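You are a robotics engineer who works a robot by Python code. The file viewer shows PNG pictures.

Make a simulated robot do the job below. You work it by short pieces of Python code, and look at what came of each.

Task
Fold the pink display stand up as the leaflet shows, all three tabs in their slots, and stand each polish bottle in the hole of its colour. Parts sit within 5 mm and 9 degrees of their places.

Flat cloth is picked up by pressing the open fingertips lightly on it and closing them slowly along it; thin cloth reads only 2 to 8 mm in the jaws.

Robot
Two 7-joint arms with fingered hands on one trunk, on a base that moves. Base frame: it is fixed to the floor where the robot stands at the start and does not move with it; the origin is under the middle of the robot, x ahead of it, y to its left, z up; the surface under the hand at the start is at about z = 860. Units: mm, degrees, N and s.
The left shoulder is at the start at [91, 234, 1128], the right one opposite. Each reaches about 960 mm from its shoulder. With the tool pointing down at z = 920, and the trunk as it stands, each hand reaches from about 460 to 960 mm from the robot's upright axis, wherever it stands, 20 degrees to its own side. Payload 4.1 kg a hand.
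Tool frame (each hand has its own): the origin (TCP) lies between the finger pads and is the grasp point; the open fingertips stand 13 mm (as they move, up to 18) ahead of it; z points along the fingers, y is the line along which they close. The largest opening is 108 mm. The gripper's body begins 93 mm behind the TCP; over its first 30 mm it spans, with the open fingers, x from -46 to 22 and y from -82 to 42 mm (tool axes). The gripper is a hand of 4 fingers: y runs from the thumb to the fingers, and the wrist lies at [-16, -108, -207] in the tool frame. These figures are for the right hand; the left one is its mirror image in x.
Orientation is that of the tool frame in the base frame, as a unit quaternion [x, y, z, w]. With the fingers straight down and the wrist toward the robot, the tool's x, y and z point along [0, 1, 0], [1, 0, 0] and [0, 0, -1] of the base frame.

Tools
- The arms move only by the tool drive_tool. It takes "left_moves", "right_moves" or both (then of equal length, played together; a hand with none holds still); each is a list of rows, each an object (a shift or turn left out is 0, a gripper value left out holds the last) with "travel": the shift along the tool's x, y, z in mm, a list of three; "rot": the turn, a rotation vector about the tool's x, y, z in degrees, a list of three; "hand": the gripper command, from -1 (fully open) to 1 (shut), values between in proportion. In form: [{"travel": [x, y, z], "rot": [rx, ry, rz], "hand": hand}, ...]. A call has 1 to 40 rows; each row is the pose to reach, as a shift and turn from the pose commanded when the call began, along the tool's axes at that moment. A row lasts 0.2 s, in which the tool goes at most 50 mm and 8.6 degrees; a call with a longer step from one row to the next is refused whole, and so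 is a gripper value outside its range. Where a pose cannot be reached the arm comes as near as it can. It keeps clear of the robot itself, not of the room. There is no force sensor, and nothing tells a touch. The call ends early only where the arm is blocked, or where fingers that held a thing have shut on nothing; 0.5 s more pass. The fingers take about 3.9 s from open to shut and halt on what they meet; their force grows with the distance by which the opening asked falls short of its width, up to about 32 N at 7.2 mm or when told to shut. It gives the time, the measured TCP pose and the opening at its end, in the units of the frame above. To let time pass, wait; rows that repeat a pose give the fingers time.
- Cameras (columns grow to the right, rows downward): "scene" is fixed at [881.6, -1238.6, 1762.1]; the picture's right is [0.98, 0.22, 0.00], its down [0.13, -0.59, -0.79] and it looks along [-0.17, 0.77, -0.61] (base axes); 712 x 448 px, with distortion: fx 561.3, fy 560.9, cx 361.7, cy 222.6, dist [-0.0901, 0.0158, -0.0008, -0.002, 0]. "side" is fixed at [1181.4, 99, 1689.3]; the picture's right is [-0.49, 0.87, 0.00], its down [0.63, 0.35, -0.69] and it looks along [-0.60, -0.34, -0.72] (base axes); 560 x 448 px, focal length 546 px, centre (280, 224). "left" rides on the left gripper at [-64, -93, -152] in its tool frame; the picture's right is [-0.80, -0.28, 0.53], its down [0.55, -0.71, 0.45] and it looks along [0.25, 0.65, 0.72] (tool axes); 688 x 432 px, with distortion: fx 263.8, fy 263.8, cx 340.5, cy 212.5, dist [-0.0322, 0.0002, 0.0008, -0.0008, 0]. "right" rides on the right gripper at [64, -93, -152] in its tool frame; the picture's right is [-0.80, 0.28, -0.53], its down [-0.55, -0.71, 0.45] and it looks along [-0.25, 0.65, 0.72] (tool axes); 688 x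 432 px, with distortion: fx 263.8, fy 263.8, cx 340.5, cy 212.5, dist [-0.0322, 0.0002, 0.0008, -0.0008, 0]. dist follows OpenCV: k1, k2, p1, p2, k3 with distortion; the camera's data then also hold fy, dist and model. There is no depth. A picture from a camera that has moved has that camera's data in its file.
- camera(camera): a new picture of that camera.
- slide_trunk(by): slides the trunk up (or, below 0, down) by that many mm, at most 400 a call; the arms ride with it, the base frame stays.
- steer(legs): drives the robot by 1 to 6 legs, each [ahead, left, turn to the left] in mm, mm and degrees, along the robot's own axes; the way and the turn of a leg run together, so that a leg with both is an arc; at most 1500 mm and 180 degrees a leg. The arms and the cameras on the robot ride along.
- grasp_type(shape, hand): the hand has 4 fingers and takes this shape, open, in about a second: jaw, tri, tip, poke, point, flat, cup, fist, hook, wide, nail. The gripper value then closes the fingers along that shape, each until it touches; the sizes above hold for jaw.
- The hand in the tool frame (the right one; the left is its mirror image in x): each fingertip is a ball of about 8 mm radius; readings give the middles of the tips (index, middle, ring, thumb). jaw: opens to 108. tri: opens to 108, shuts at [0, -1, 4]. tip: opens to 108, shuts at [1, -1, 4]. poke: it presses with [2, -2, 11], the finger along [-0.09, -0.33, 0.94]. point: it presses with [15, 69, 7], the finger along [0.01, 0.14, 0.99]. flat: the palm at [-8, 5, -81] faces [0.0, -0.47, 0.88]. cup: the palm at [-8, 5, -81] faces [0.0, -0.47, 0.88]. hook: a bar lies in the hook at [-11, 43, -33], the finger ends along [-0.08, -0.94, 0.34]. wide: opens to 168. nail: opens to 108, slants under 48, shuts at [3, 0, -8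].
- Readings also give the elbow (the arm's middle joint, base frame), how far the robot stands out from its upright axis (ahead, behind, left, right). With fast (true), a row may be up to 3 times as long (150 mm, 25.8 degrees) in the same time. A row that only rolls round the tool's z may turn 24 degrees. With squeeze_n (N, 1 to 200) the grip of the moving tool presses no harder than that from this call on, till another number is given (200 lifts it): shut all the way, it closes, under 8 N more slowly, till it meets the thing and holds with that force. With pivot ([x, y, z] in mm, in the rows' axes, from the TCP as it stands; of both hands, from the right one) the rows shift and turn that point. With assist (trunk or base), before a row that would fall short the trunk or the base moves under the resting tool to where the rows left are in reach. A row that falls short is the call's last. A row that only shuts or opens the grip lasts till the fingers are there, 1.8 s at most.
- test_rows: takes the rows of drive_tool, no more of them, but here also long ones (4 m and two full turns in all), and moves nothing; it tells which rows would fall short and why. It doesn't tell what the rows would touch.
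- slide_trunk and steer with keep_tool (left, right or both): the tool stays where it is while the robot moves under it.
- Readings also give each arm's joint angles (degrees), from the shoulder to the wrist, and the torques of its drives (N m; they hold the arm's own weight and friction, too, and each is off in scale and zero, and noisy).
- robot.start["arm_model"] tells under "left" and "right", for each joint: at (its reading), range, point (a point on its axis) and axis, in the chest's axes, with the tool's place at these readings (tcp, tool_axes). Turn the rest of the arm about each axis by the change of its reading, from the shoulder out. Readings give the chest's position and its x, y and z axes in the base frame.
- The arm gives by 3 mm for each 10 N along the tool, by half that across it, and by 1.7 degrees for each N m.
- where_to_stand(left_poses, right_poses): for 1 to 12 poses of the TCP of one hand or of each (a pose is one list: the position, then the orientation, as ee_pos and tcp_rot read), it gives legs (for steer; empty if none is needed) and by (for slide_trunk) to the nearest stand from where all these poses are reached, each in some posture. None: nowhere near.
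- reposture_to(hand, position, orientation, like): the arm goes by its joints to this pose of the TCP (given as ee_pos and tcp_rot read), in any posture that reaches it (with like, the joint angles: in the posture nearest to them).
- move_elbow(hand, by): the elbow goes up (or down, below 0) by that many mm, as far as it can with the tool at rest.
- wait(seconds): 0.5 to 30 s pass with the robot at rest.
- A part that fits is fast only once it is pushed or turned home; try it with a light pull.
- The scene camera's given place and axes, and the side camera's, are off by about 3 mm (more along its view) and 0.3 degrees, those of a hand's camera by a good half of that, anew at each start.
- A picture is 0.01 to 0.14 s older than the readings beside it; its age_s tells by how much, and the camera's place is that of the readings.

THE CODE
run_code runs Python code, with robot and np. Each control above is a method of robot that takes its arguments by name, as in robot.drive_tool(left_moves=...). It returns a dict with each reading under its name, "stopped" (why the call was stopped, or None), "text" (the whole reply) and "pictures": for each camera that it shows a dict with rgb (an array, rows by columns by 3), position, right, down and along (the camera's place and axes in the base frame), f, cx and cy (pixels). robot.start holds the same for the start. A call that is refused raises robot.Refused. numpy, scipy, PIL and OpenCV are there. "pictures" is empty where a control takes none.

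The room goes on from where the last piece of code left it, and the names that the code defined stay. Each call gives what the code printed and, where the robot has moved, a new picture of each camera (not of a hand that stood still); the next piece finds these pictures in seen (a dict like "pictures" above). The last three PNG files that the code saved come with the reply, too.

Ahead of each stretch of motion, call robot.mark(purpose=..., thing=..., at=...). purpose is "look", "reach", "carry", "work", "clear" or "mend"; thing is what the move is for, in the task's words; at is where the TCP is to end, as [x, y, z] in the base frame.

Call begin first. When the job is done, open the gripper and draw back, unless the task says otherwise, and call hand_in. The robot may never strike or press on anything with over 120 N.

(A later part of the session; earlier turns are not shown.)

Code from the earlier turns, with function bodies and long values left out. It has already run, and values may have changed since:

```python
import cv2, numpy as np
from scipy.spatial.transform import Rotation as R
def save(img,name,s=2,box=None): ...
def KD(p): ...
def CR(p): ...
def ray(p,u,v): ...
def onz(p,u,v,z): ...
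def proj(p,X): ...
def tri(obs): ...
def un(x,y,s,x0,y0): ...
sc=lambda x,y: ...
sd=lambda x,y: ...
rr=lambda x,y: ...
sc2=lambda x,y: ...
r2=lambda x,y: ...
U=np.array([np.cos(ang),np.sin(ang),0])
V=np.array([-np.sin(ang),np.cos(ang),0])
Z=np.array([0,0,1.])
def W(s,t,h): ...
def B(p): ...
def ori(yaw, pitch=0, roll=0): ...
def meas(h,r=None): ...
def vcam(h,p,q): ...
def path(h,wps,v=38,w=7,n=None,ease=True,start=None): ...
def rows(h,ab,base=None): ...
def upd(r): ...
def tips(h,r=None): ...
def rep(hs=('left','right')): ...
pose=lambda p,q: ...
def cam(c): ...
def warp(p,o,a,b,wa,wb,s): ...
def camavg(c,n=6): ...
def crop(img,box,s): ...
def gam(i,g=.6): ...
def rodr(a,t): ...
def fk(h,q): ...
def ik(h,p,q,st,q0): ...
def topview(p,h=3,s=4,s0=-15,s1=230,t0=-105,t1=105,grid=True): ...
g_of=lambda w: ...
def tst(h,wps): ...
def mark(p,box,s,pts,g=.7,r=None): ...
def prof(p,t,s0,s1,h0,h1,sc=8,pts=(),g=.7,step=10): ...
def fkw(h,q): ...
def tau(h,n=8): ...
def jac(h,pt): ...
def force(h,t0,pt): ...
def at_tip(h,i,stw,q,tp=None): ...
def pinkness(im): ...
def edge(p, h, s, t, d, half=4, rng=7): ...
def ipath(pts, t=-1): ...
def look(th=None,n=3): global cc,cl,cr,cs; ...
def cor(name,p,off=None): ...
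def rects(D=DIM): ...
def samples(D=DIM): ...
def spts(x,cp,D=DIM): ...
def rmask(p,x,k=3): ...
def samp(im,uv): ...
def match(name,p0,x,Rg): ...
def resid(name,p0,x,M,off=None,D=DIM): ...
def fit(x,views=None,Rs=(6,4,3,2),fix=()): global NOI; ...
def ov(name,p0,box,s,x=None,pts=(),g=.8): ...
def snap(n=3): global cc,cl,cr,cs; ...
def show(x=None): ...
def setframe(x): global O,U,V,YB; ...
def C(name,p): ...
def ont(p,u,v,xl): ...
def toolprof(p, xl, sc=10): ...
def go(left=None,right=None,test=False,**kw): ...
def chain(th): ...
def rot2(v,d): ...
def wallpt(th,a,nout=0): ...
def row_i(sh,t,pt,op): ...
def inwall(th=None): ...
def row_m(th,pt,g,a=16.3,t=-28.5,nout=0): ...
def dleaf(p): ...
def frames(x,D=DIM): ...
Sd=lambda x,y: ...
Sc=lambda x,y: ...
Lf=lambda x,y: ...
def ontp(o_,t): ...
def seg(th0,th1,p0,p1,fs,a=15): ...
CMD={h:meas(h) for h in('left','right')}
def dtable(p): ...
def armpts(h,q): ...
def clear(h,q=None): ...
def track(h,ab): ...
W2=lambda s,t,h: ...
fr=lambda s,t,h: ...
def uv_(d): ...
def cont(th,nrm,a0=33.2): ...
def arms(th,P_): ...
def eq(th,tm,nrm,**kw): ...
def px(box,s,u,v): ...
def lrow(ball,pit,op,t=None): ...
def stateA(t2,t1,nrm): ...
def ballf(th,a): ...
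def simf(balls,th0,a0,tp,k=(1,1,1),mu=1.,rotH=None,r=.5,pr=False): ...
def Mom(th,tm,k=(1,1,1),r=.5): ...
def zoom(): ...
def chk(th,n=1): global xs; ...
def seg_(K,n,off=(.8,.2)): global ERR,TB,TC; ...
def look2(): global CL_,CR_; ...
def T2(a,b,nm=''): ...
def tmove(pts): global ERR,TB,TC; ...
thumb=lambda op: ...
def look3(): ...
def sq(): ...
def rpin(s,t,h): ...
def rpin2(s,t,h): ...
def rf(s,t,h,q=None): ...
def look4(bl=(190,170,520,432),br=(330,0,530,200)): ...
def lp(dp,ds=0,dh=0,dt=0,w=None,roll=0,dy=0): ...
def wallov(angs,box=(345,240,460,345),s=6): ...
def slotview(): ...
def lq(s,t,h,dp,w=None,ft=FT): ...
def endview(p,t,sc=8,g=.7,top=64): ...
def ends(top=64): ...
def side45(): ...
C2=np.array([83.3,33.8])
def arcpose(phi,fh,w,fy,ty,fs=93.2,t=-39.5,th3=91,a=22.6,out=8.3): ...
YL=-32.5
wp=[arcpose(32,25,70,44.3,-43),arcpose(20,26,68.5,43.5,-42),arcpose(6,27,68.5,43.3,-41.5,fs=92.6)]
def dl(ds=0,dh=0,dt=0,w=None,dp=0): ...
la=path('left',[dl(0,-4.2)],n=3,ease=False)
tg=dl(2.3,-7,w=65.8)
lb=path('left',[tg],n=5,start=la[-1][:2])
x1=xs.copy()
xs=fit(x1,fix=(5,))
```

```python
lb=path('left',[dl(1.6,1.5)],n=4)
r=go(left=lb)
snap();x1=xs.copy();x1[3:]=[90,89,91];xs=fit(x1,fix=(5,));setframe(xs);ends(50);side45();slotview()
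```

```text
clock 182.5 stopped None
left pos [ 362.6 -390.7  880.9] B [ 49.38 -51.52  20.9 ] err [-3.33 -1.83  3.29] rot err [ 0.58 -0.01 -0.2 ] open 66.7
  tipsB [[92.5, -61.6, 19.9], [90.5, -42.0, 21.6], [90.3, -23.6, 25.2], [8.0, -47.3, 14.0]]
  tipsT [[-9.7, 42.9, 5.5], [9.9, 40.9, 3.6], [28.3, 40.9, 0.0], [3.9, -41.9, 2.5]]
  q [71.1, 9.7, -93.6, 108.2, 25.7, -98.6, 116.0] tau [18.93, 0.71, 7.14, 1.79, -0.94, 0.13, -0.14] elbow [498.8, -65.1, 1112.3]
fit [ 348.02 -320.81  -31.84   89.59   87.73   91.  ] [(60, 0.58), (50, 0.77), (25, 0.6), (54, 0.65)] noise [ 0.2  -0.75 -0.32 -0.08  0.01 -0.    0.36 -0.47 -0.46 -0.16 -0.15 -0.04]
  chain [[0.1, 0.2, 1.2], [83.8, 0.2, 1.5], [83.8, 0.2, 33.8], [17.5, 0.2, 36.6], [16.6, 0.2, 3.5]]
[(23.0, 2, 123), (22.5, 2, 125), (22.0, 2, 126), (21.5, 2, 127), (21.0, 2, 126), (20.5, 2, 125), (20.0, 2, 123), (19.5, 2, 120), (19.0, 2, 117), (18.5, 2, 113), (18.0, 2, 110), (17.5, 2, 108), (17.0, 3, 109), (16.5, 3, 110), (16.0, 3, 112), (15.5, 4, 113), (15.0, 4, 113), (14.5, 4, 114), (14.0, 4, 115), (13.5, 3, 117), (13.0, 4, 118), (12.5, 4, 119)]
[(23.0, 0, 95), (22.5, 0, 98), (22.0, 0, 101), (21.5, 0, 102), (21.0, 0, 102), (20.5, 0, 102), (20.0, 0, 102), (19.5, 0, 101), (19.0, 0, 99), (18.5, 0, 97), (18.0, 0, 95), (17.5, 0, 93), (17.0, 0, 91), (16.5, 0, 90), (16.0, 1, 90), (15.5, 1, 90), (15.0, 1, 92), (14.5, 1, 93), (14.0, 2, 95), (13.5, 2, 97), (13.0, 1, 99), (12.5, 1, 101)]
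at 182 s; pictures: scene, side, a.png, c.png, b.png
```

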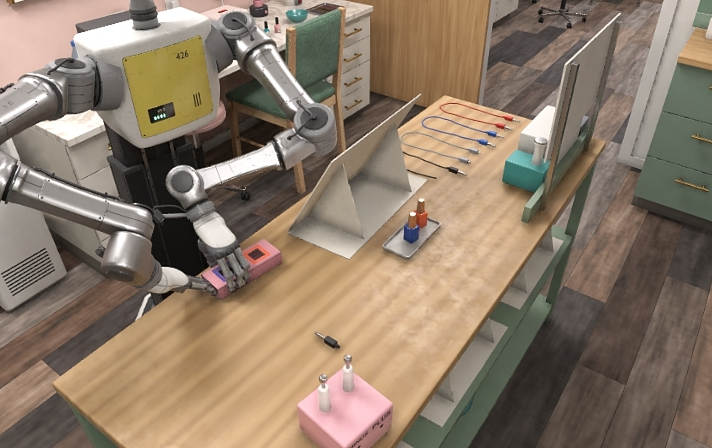

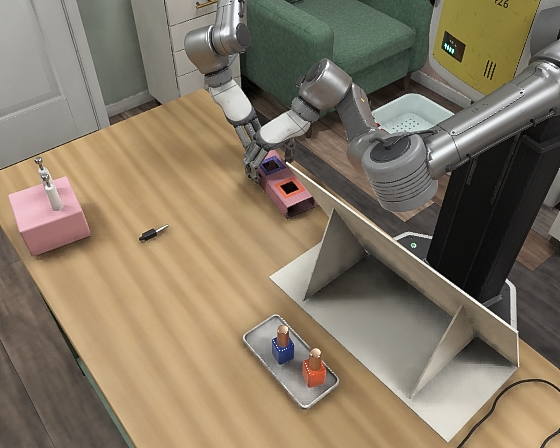

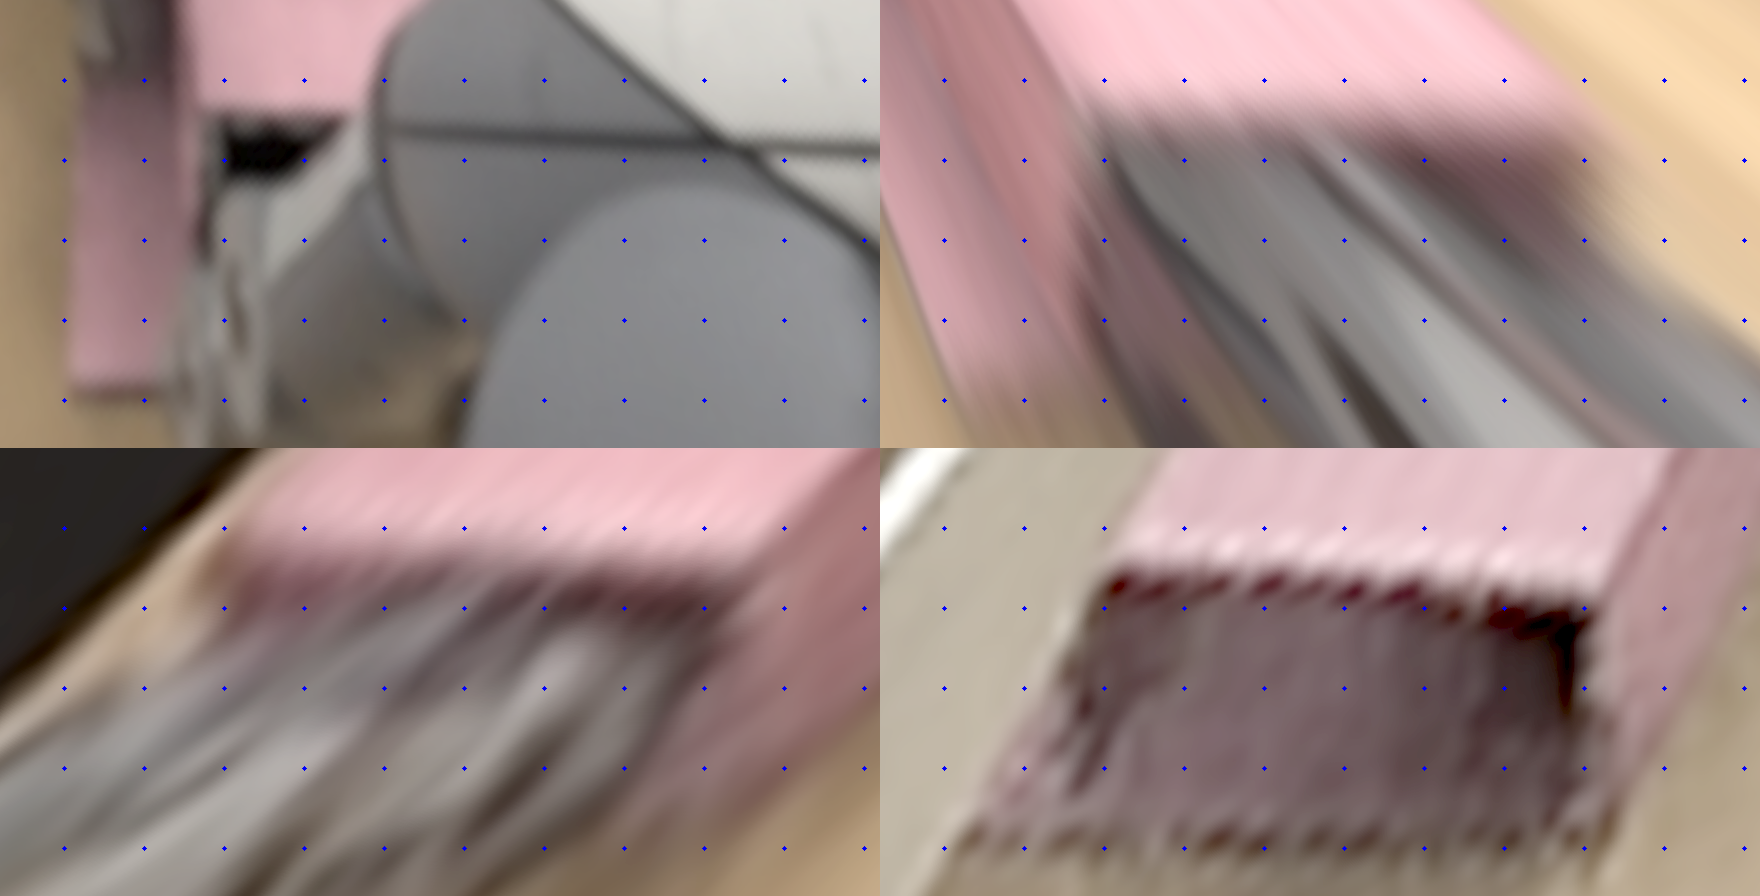

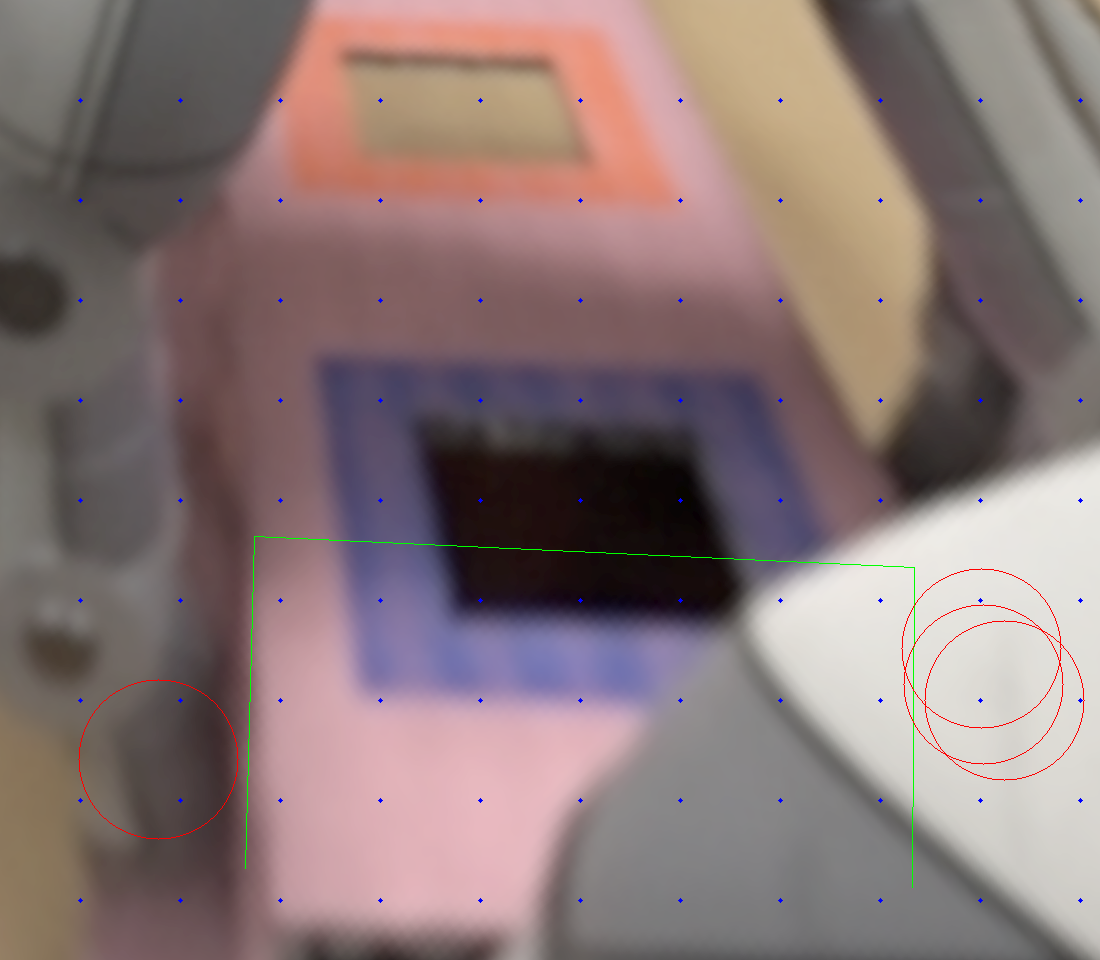

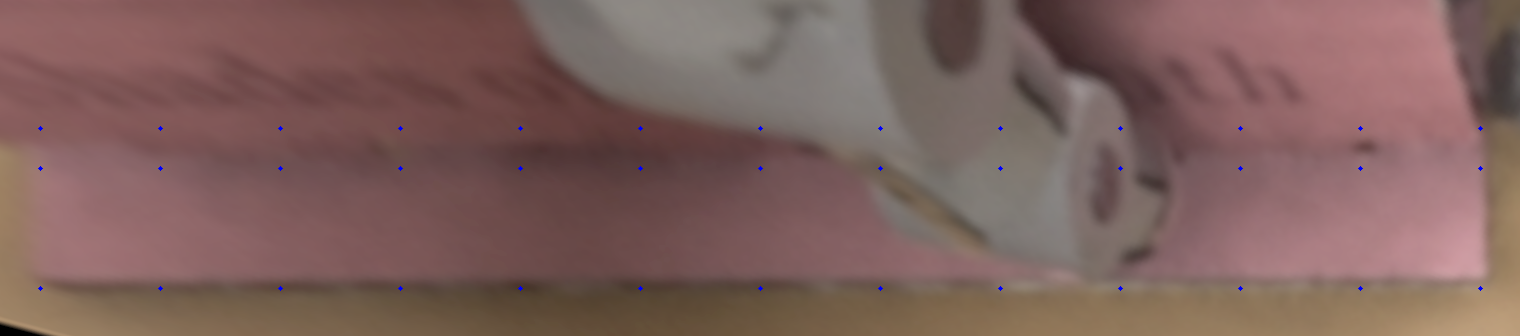

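```python
lb=path('left',[dl(0,0.3,w=64.5)],n=3)
r=go(left=lb,squeeze_n=16)
snap();x1=xs.copy();x1[3:]=[90,89,91];xs=fit(x1,fix=(5,));setframe(xs);ends(50);side45();slotview()
```

```text
clock 183.6 stopped None
left pos [ 362.4 -390.5  880.9] B [ 48.98 -51.62  20.9 ] err [-3.61 -1.76  2.99] rot err [ 0.58 -0.01 -0.2 ] open 65.8
  tipsB [[90.3, -61.8, 21.0], [90.1, -42.1, 21.6], [89.9, -23.7, 25.2], [7.6, -47.4, 14.0]]
  tipsT [[-9.8, 41.2, 4.2], [9.9, 40.9, 3.6], [28.3, 40.9, 0.0], [3.9, -41.9, 2.5]]
  q [71.1, 9.7, -93.5, 108.2, 25.7, -98.6, 116.0] tau [18.86, 1.43, 7.68, 1.26, -0.67, 0.16, -0.23] elbow [498.8, -65.1, 1112.3]
fit [ 347.98 -320.82  -31.81   89.79   87.74   91.  ] [(68, 0.63), (49, 0.7), (27, 0.89), (53, 0.68)] noise [ 0.22 -0.88 -0.33 -0.08  0.01  0.01  0.21 -0.44 -0.46 -0.17 -0.1  -0.03]
  chain [[-0.0, -0.0, 1.2], [83.7, 0.0, 1.5], [83.5, 0.0, 33.8], [17.2, -0.0, 36.4], [16.4, -0.0, 3.2]]
[(23.0, 2, 112), (22.5, 2, 115), (22.0, 2, 116), (21.5, 2, 116), (21.0, 2, 115), (20.5, 2, 115), (20.0, 2, 113), (19.5, 2, 111), (19.0, 2, 108), (18.5, 2, 104), (18.0, 2, 102), (17.5, 2, 100), (17.0, 2, 101), (16.5, 3, 102), (16.0, 3, 103), (15.5, 3, 104), (15.0, 4, 105), (14.5, 4, 106), (14.0, 3, 107), (13.5, 3, 108), (13.0, 3, 109), (12.5, 3, 110)]
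[(23.0, 0, 88), (22.5, 0, 91), (22.0, 0, 94), (21.5, 0, 95), (21.0, 0, 96), (20.5, 0, 96), (20.0, 0, 95), (19.5, 0, 94), (19.0, 0, 92), (18.5, 0, 90), (18.0, 0, 88), (17.5, 0, 86), (17.0, 0, 84), (16.5, 1, 84), (16.0, 1, 84), (15.5, 1, 85), (15.0, 1, 86), (14.5, 1, 87), (14.0, 1, 89), (13.5, 1, 90), (13.0, 1, 92), (12.5, 1, 94)]
at 184 s; pictures: scene, side, a.png, c.png, b.png
```

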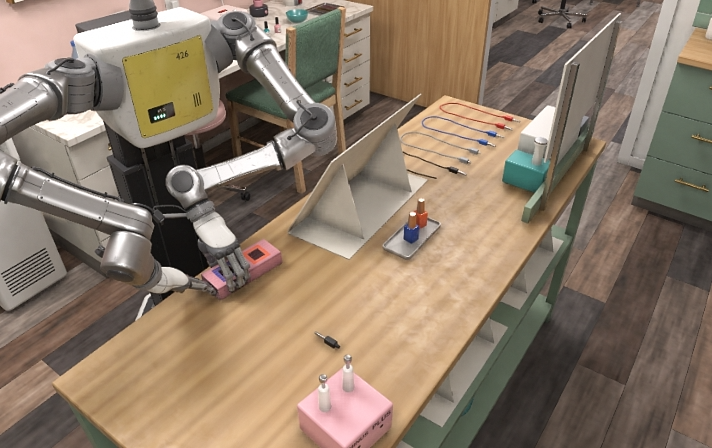

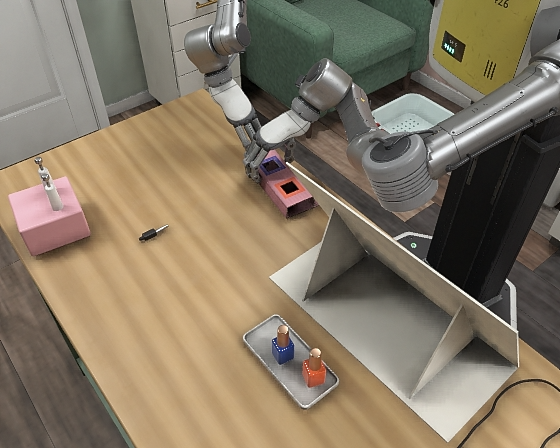

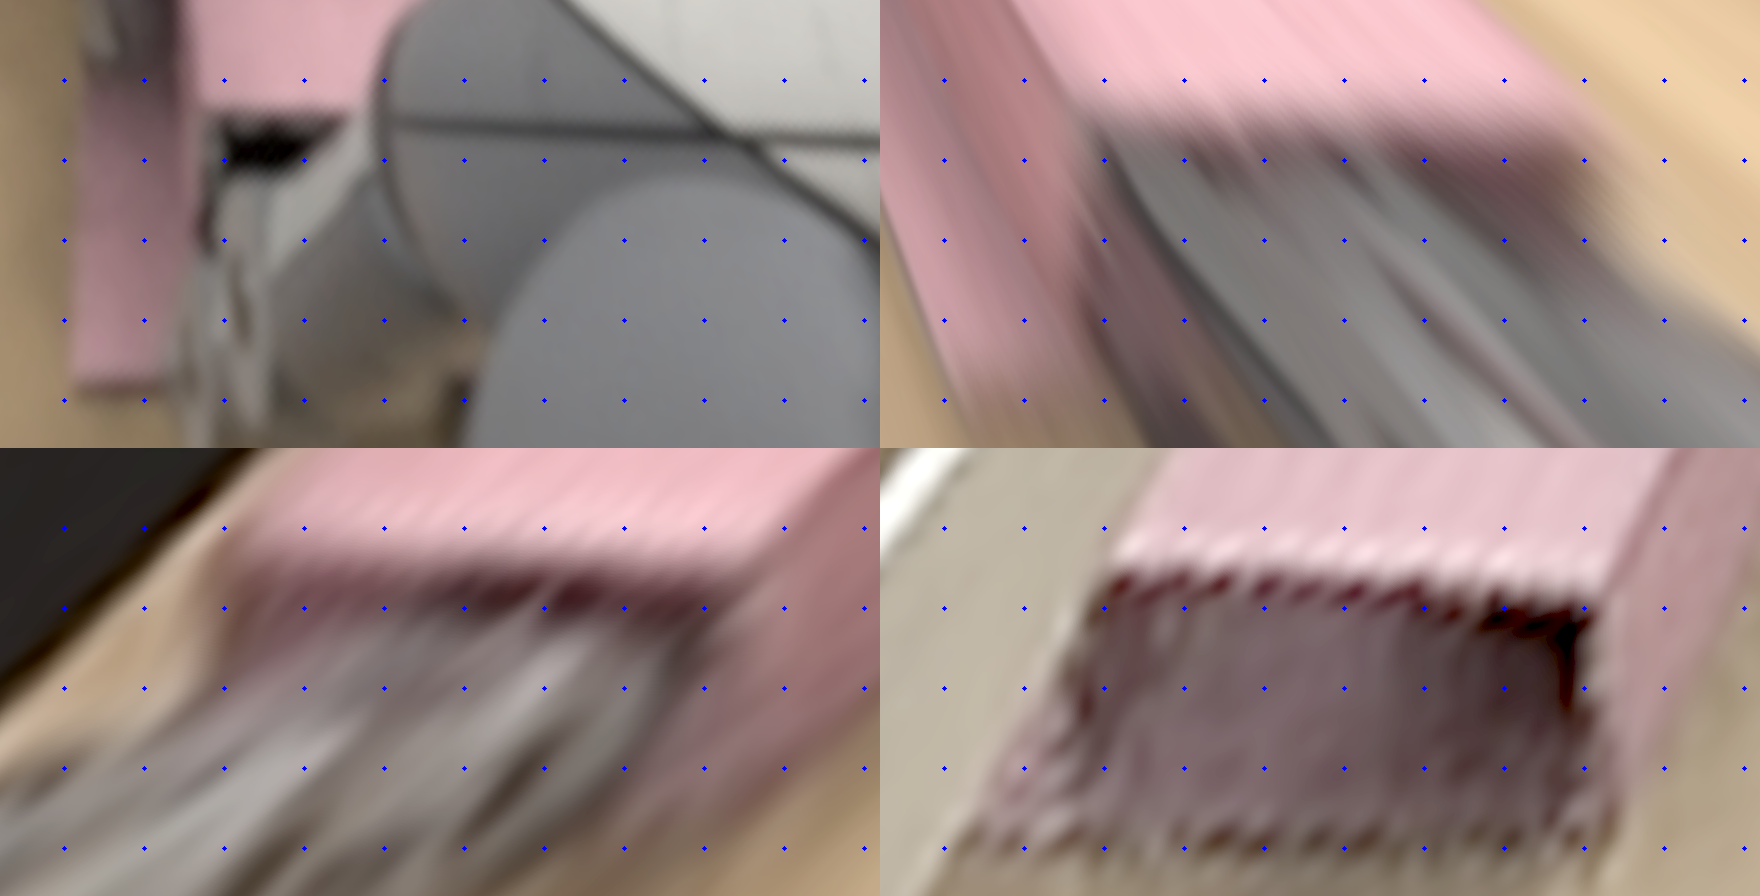

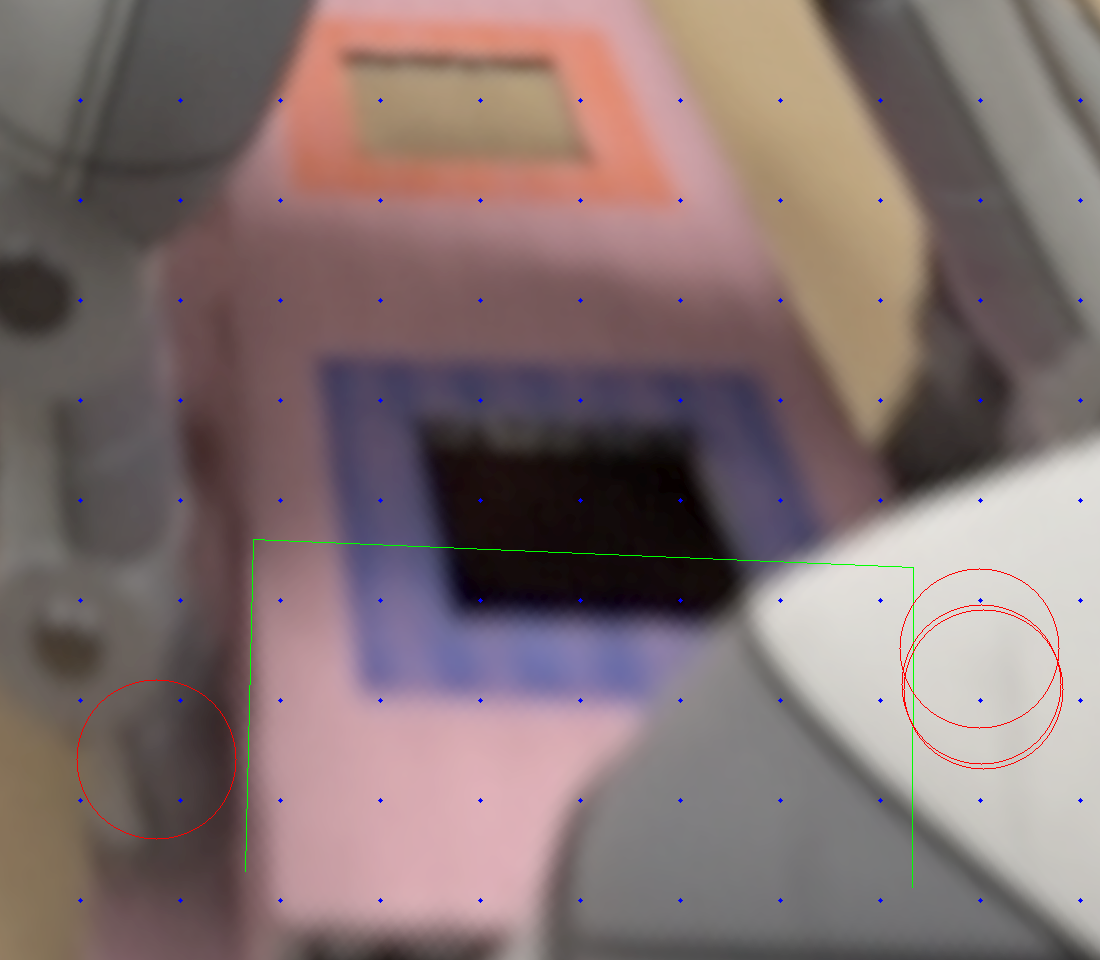

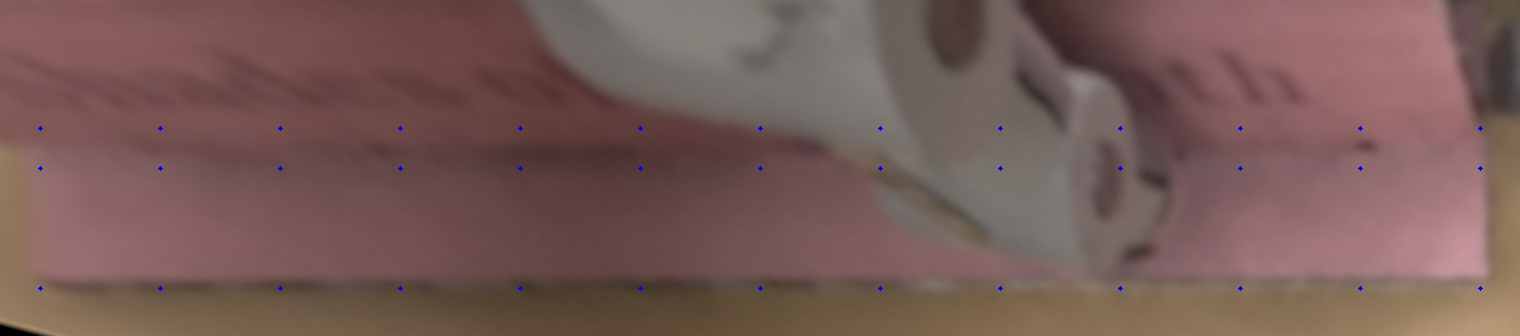

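```python
lb=path('left',[dl(0,2.2)],n=5,ease=False)
r=go(left=lb)
snap();x1=xs.copy();x1[3:]=[90,89,91];xs=fit(x1,fix=(5,));setframe(xs);ends(50);side45();slotview()
```

```text
clock 185.1 stopped None
left pos [ 365.  -391.2  880.5] B [ 51.57 -50.83  20.5 ] err [-1.03 -0.98  0.39] rot err [ 0.31 -0.02 -0.25] open 65.2
  tipsB [[92.9, -60.9, 20.8], [92.7, -41.2, 21.4], [92.4, -22.8, 24.9], [12.1, -46.6, 12.7]]
  tipsT [[-9.8, 41.2, 4.2], [9.9, 40.9, 3.6], [28.3, 40.9, 0.0], [3.9, -40.1, 3.4]]
  q [71.1, 9.7, -93.7, 108.3, 25.4, -98.8, 116.1] tau [21.11, 0.9, 10.01, 1.95, -1.11, 0.1, -0.12] elbow [498.8, -65.1, 1112.3]
fit [ 347.61 -320.82  -31.73   88.56   88.13   91.  ] [(62, 0.62), (54, 0.7), (25, 0.73), (53, 0.83)] noise [-0.24 -0.73 -0.05 -0.09  0.07 -0.01  0.28 -0.21 -0.51 -0.08 -0.14 -0.06]
  chain [[-0.3, -0.2, 1.2], [83.4, -0.1, 1.5], [83.9, -0.1, 33.8], [17.7, -0.2, 37.4], [16.4, -0.2, 4.2]]
[(23.0, 1, 106), (22.5, 1, 103), (22.0, 0, 100), (21.5, -2, 96), (21.0, -5, 90), (20.5, -9, 83), (20.0, -12, 78), (19.5, -15, 76), (19.0, -15, 75), (18.5, -13, 78), (18.0, -9, 84), (17.5, -5, 94), (17.0, -1, 104), (16.5, 1, 109), (16.0, 2, 111), (15.5, 3, 111), (15.0, 3, 112), (14.5, 3, 112), (14.0, 3, 113), (13.5, 3, 114), (13.0, 3, 116), (12.5, 4, 117)]
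[(23.0, 0, 92), (22.5, 0, 90), (22.0, -1, 88), (21.5, -2, 84), (21.0, -3, 79), (20.5, -4, 71), (20.0, -6, 62), (19.5, -8, 55), (19.0, -8, 51), (18.5, -8, 51), (18.0, -7, 56), (17.5, -5, 65), (17.0, -2, 77), (16.5, -1, 86), (16.0, 0, 93), (15.5, 0, 96), (15.0, 1, 98), (14.5, 1, 99), (14.0, 1, 100), (13.5, 1, 101), (13.0, 1, 102), (12.5, 1, 102)]
at 185 s; pictures: scene, side, a.png, c.png, b.png
```

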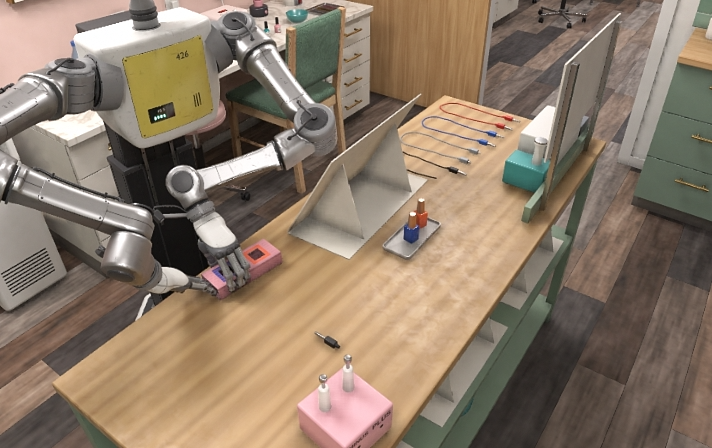

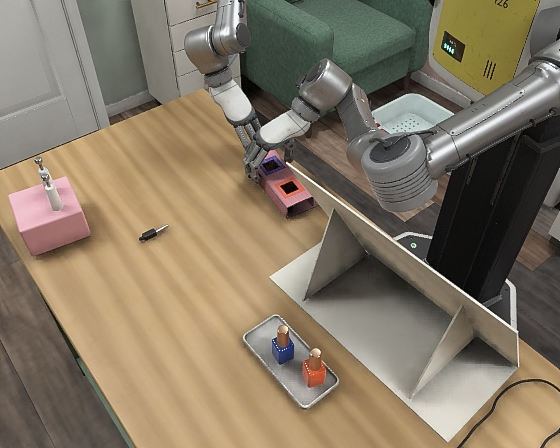

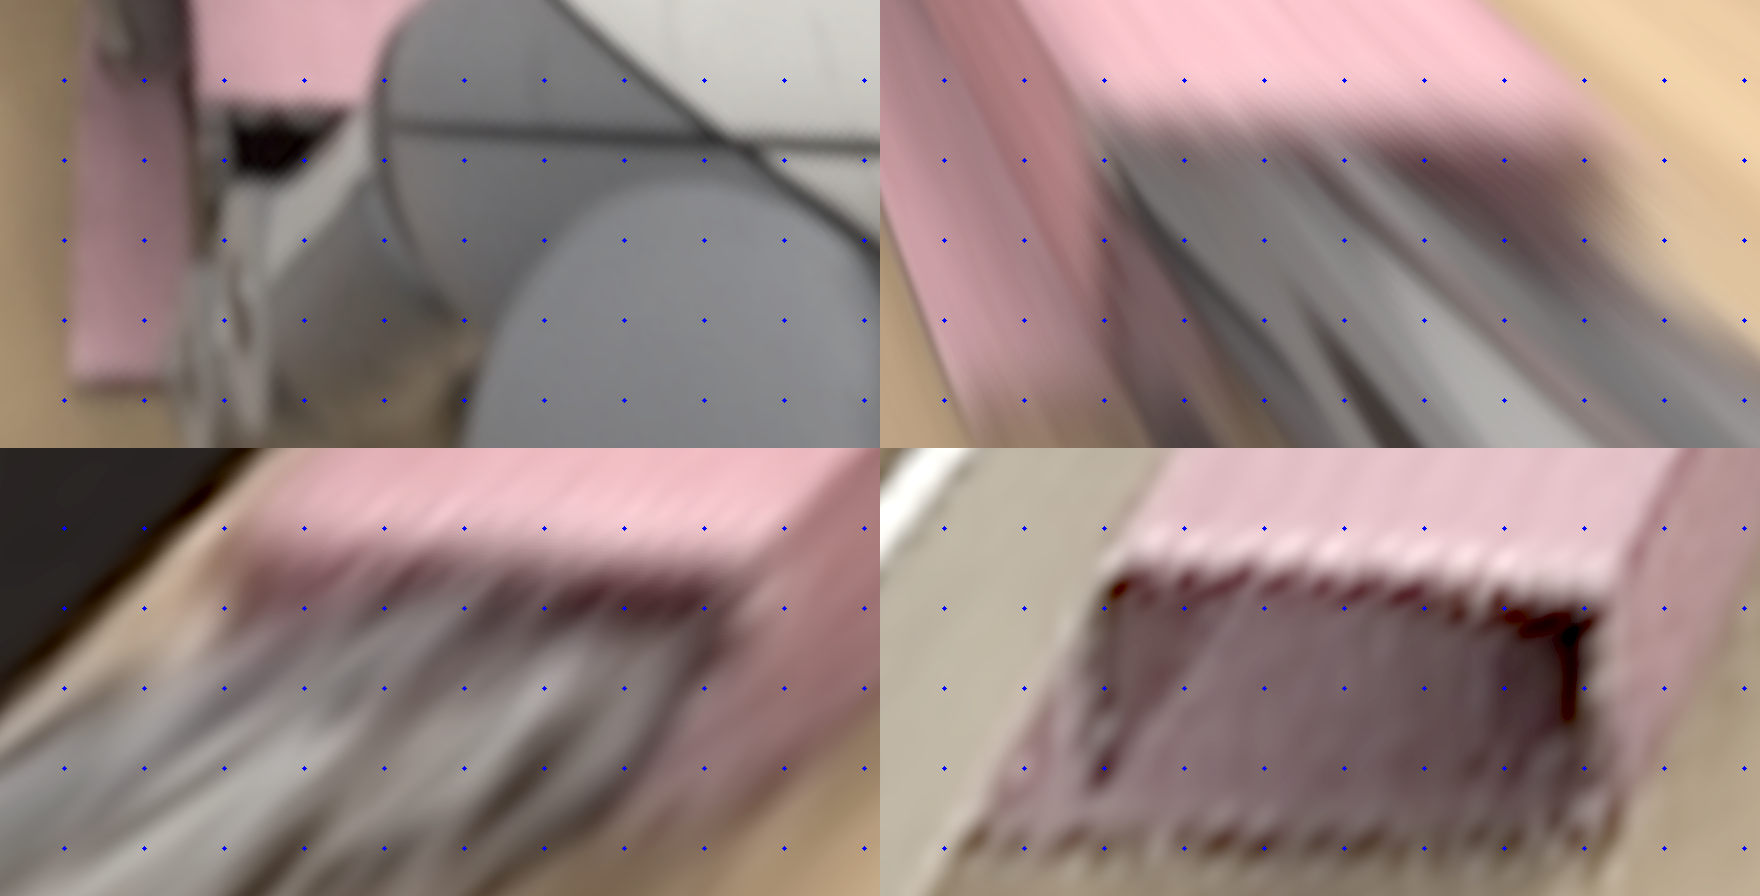

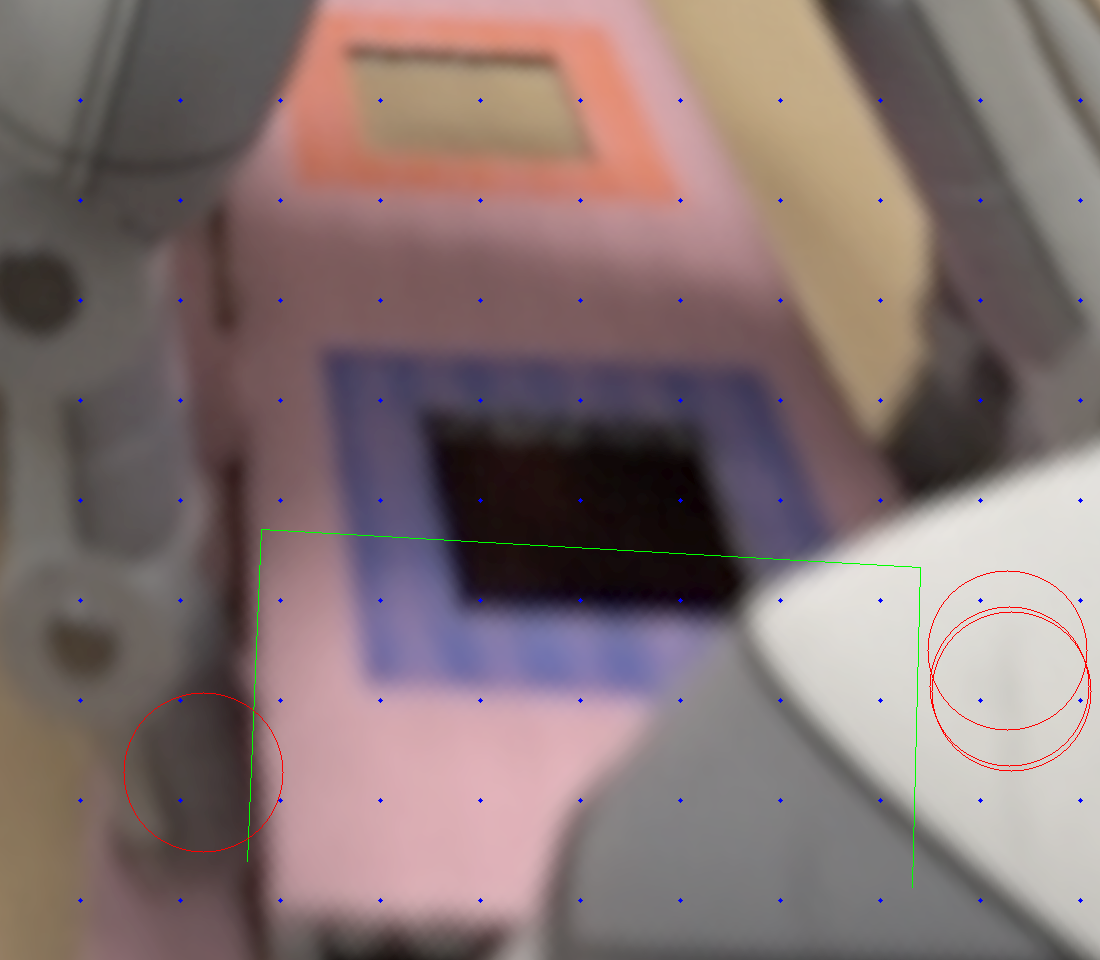

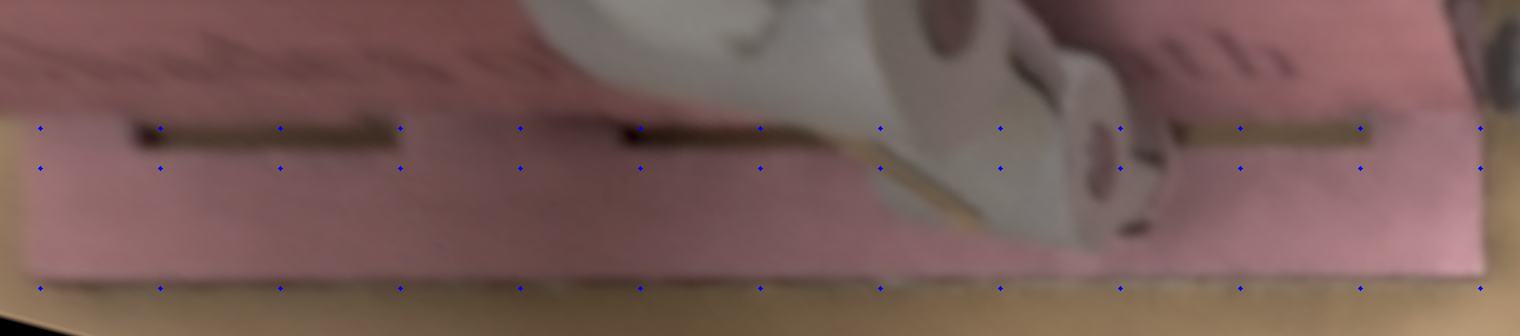

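```python
la=path('left',[dl(-2.0,0.8)],n=3,ease=False);tg=dl(-2.0,-4.2)
lb=path('left',[tg],n=4,start=la[-1][:2])
robot.mark(purpose='work',thing='front wall of the display stand: hold the tabs over their slots',at=lb[-1][0].tolist())
r=go(left=la+lb)
snap();x1=xs.copy();x1[3:]=[90,87,91];xs=fit(x1,fix=(5,));setframe(xs);ends(50);side45();slotview();rep(['right'])
```

```text
clock 187.0 stopped None
left pos [ 363.4 -388.4  879.8] B [ 48.97 -49.18  19.8 ] err [-1.86  0.56  3.89] rot err [ 0.67  0.04 -0.09] open 65.4
  tipsB [[90.3, -59.5, 19.9], [90.1, -39.8, 20.4], [90.0, -21.4, 24.0], [9.5, -44.8, 12.3]]
  tipsT [[-9.8, 41.2, 4.2], [9.9, 40.9, 3.6], [28.3, 40.9, 0.0], [3.9, -40.1, 3.4]]
  q [70.9, 9.7, -93.5, 108.3, 25.5, -98.9, 115.8] tau [17.0, 0.3, 6.45, 2.21, 0.03, 1.04, -0.09] elbow [497.5, -59.2, 1106.2]
fit [ 347.24 -320.71  -31.38   89.66   87.41   91.  ] [(69, 0.64), (50, 1.0), (28, 1.19), (53, 0.85)] noise [-0.03 -0.36 -0.2  -0.04  0.02  0.02  0.09 -0.48 -0.61 -0.31 -0.1  -0.02]
  chain [[-0.4, -0.1, 1.2], [83.3, 0.4, 1.5], [83.2, 0.4, 33.8], [17.0, 0.0, 36.9], [15.9, 0.0, 3.8]]
[(23.0, 2, 118), (22.5, 2, 117), (22.0, 2, 115), (21.5, 2, 113), (21.0, 2, 111), (20.5, 2, 108), (20.0, 1, 105), (19.5, 0, 101), (19.0, -2, 96), (18.5, -5, 91), (18.0, -8, 86), (17.5, -8, 86), (17.0, -6, 92), (16.5, -3, 101), (16.0, 0, 107), (15.5, 2, 111), (15.0, 3, 112), (14.5, 3, 113), (14.0, 4, 114), (13.5, 4, 114), (13.0, 3, 115), (12.5, 3, 116)]
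[(23.0, 0, 93), (22.5, 0, 95), (22.0, 0, 95), (21.5, 0, 95), (21.0, 0, 94), (20.5, 0, 92), (20.0, 0, 90), (19.5, -1, 88), (19.0, -2, 85), (18.5, -3, 82), (18.0, -5, 78), (17.5, -6, 74), (17.0, -6, 73), (16.5, -5, 76), (16.0, -3, 81), (15.5, -1, 86), (15.0, 0, 90), (14.5, 0, 93), (14.0, 1, 95), (13.5, 1, 96), (13.0, 1, 98), (12.5, 1, 99)]
clock 187.0 stopped None
right pos [ 277.7 -513.5  874.1] B [  41.02 -200.8    14.1 ] err [0.23 5.27 4.91] rot err [-2.43 -0.72 -0.74] open 0.0
  tipsB [[20.0, -98.6, 15.9], [40.4, -84.5, 8.5], [65.8, -90.2, 12.6], [25.2, -143.3, 33.5]]
  tipsT [[11.7, 101.2, -22.7], [-10.7, 114.0, -20.9], [-34.8, 104.6, -26.3], [12.9, 53.5, -30.1]]
  q [84.9, 72.2, -109.2, 113.9, 117.4, -43.9, -56.8] tau [13.9, 6.36, 3.93, -1.63, -1.08, -0.15, 0.39] elbow [23.3, -615.8, 1313.2]
at 187 s; pictures: scene, side, a.png, c.png, b.png
```

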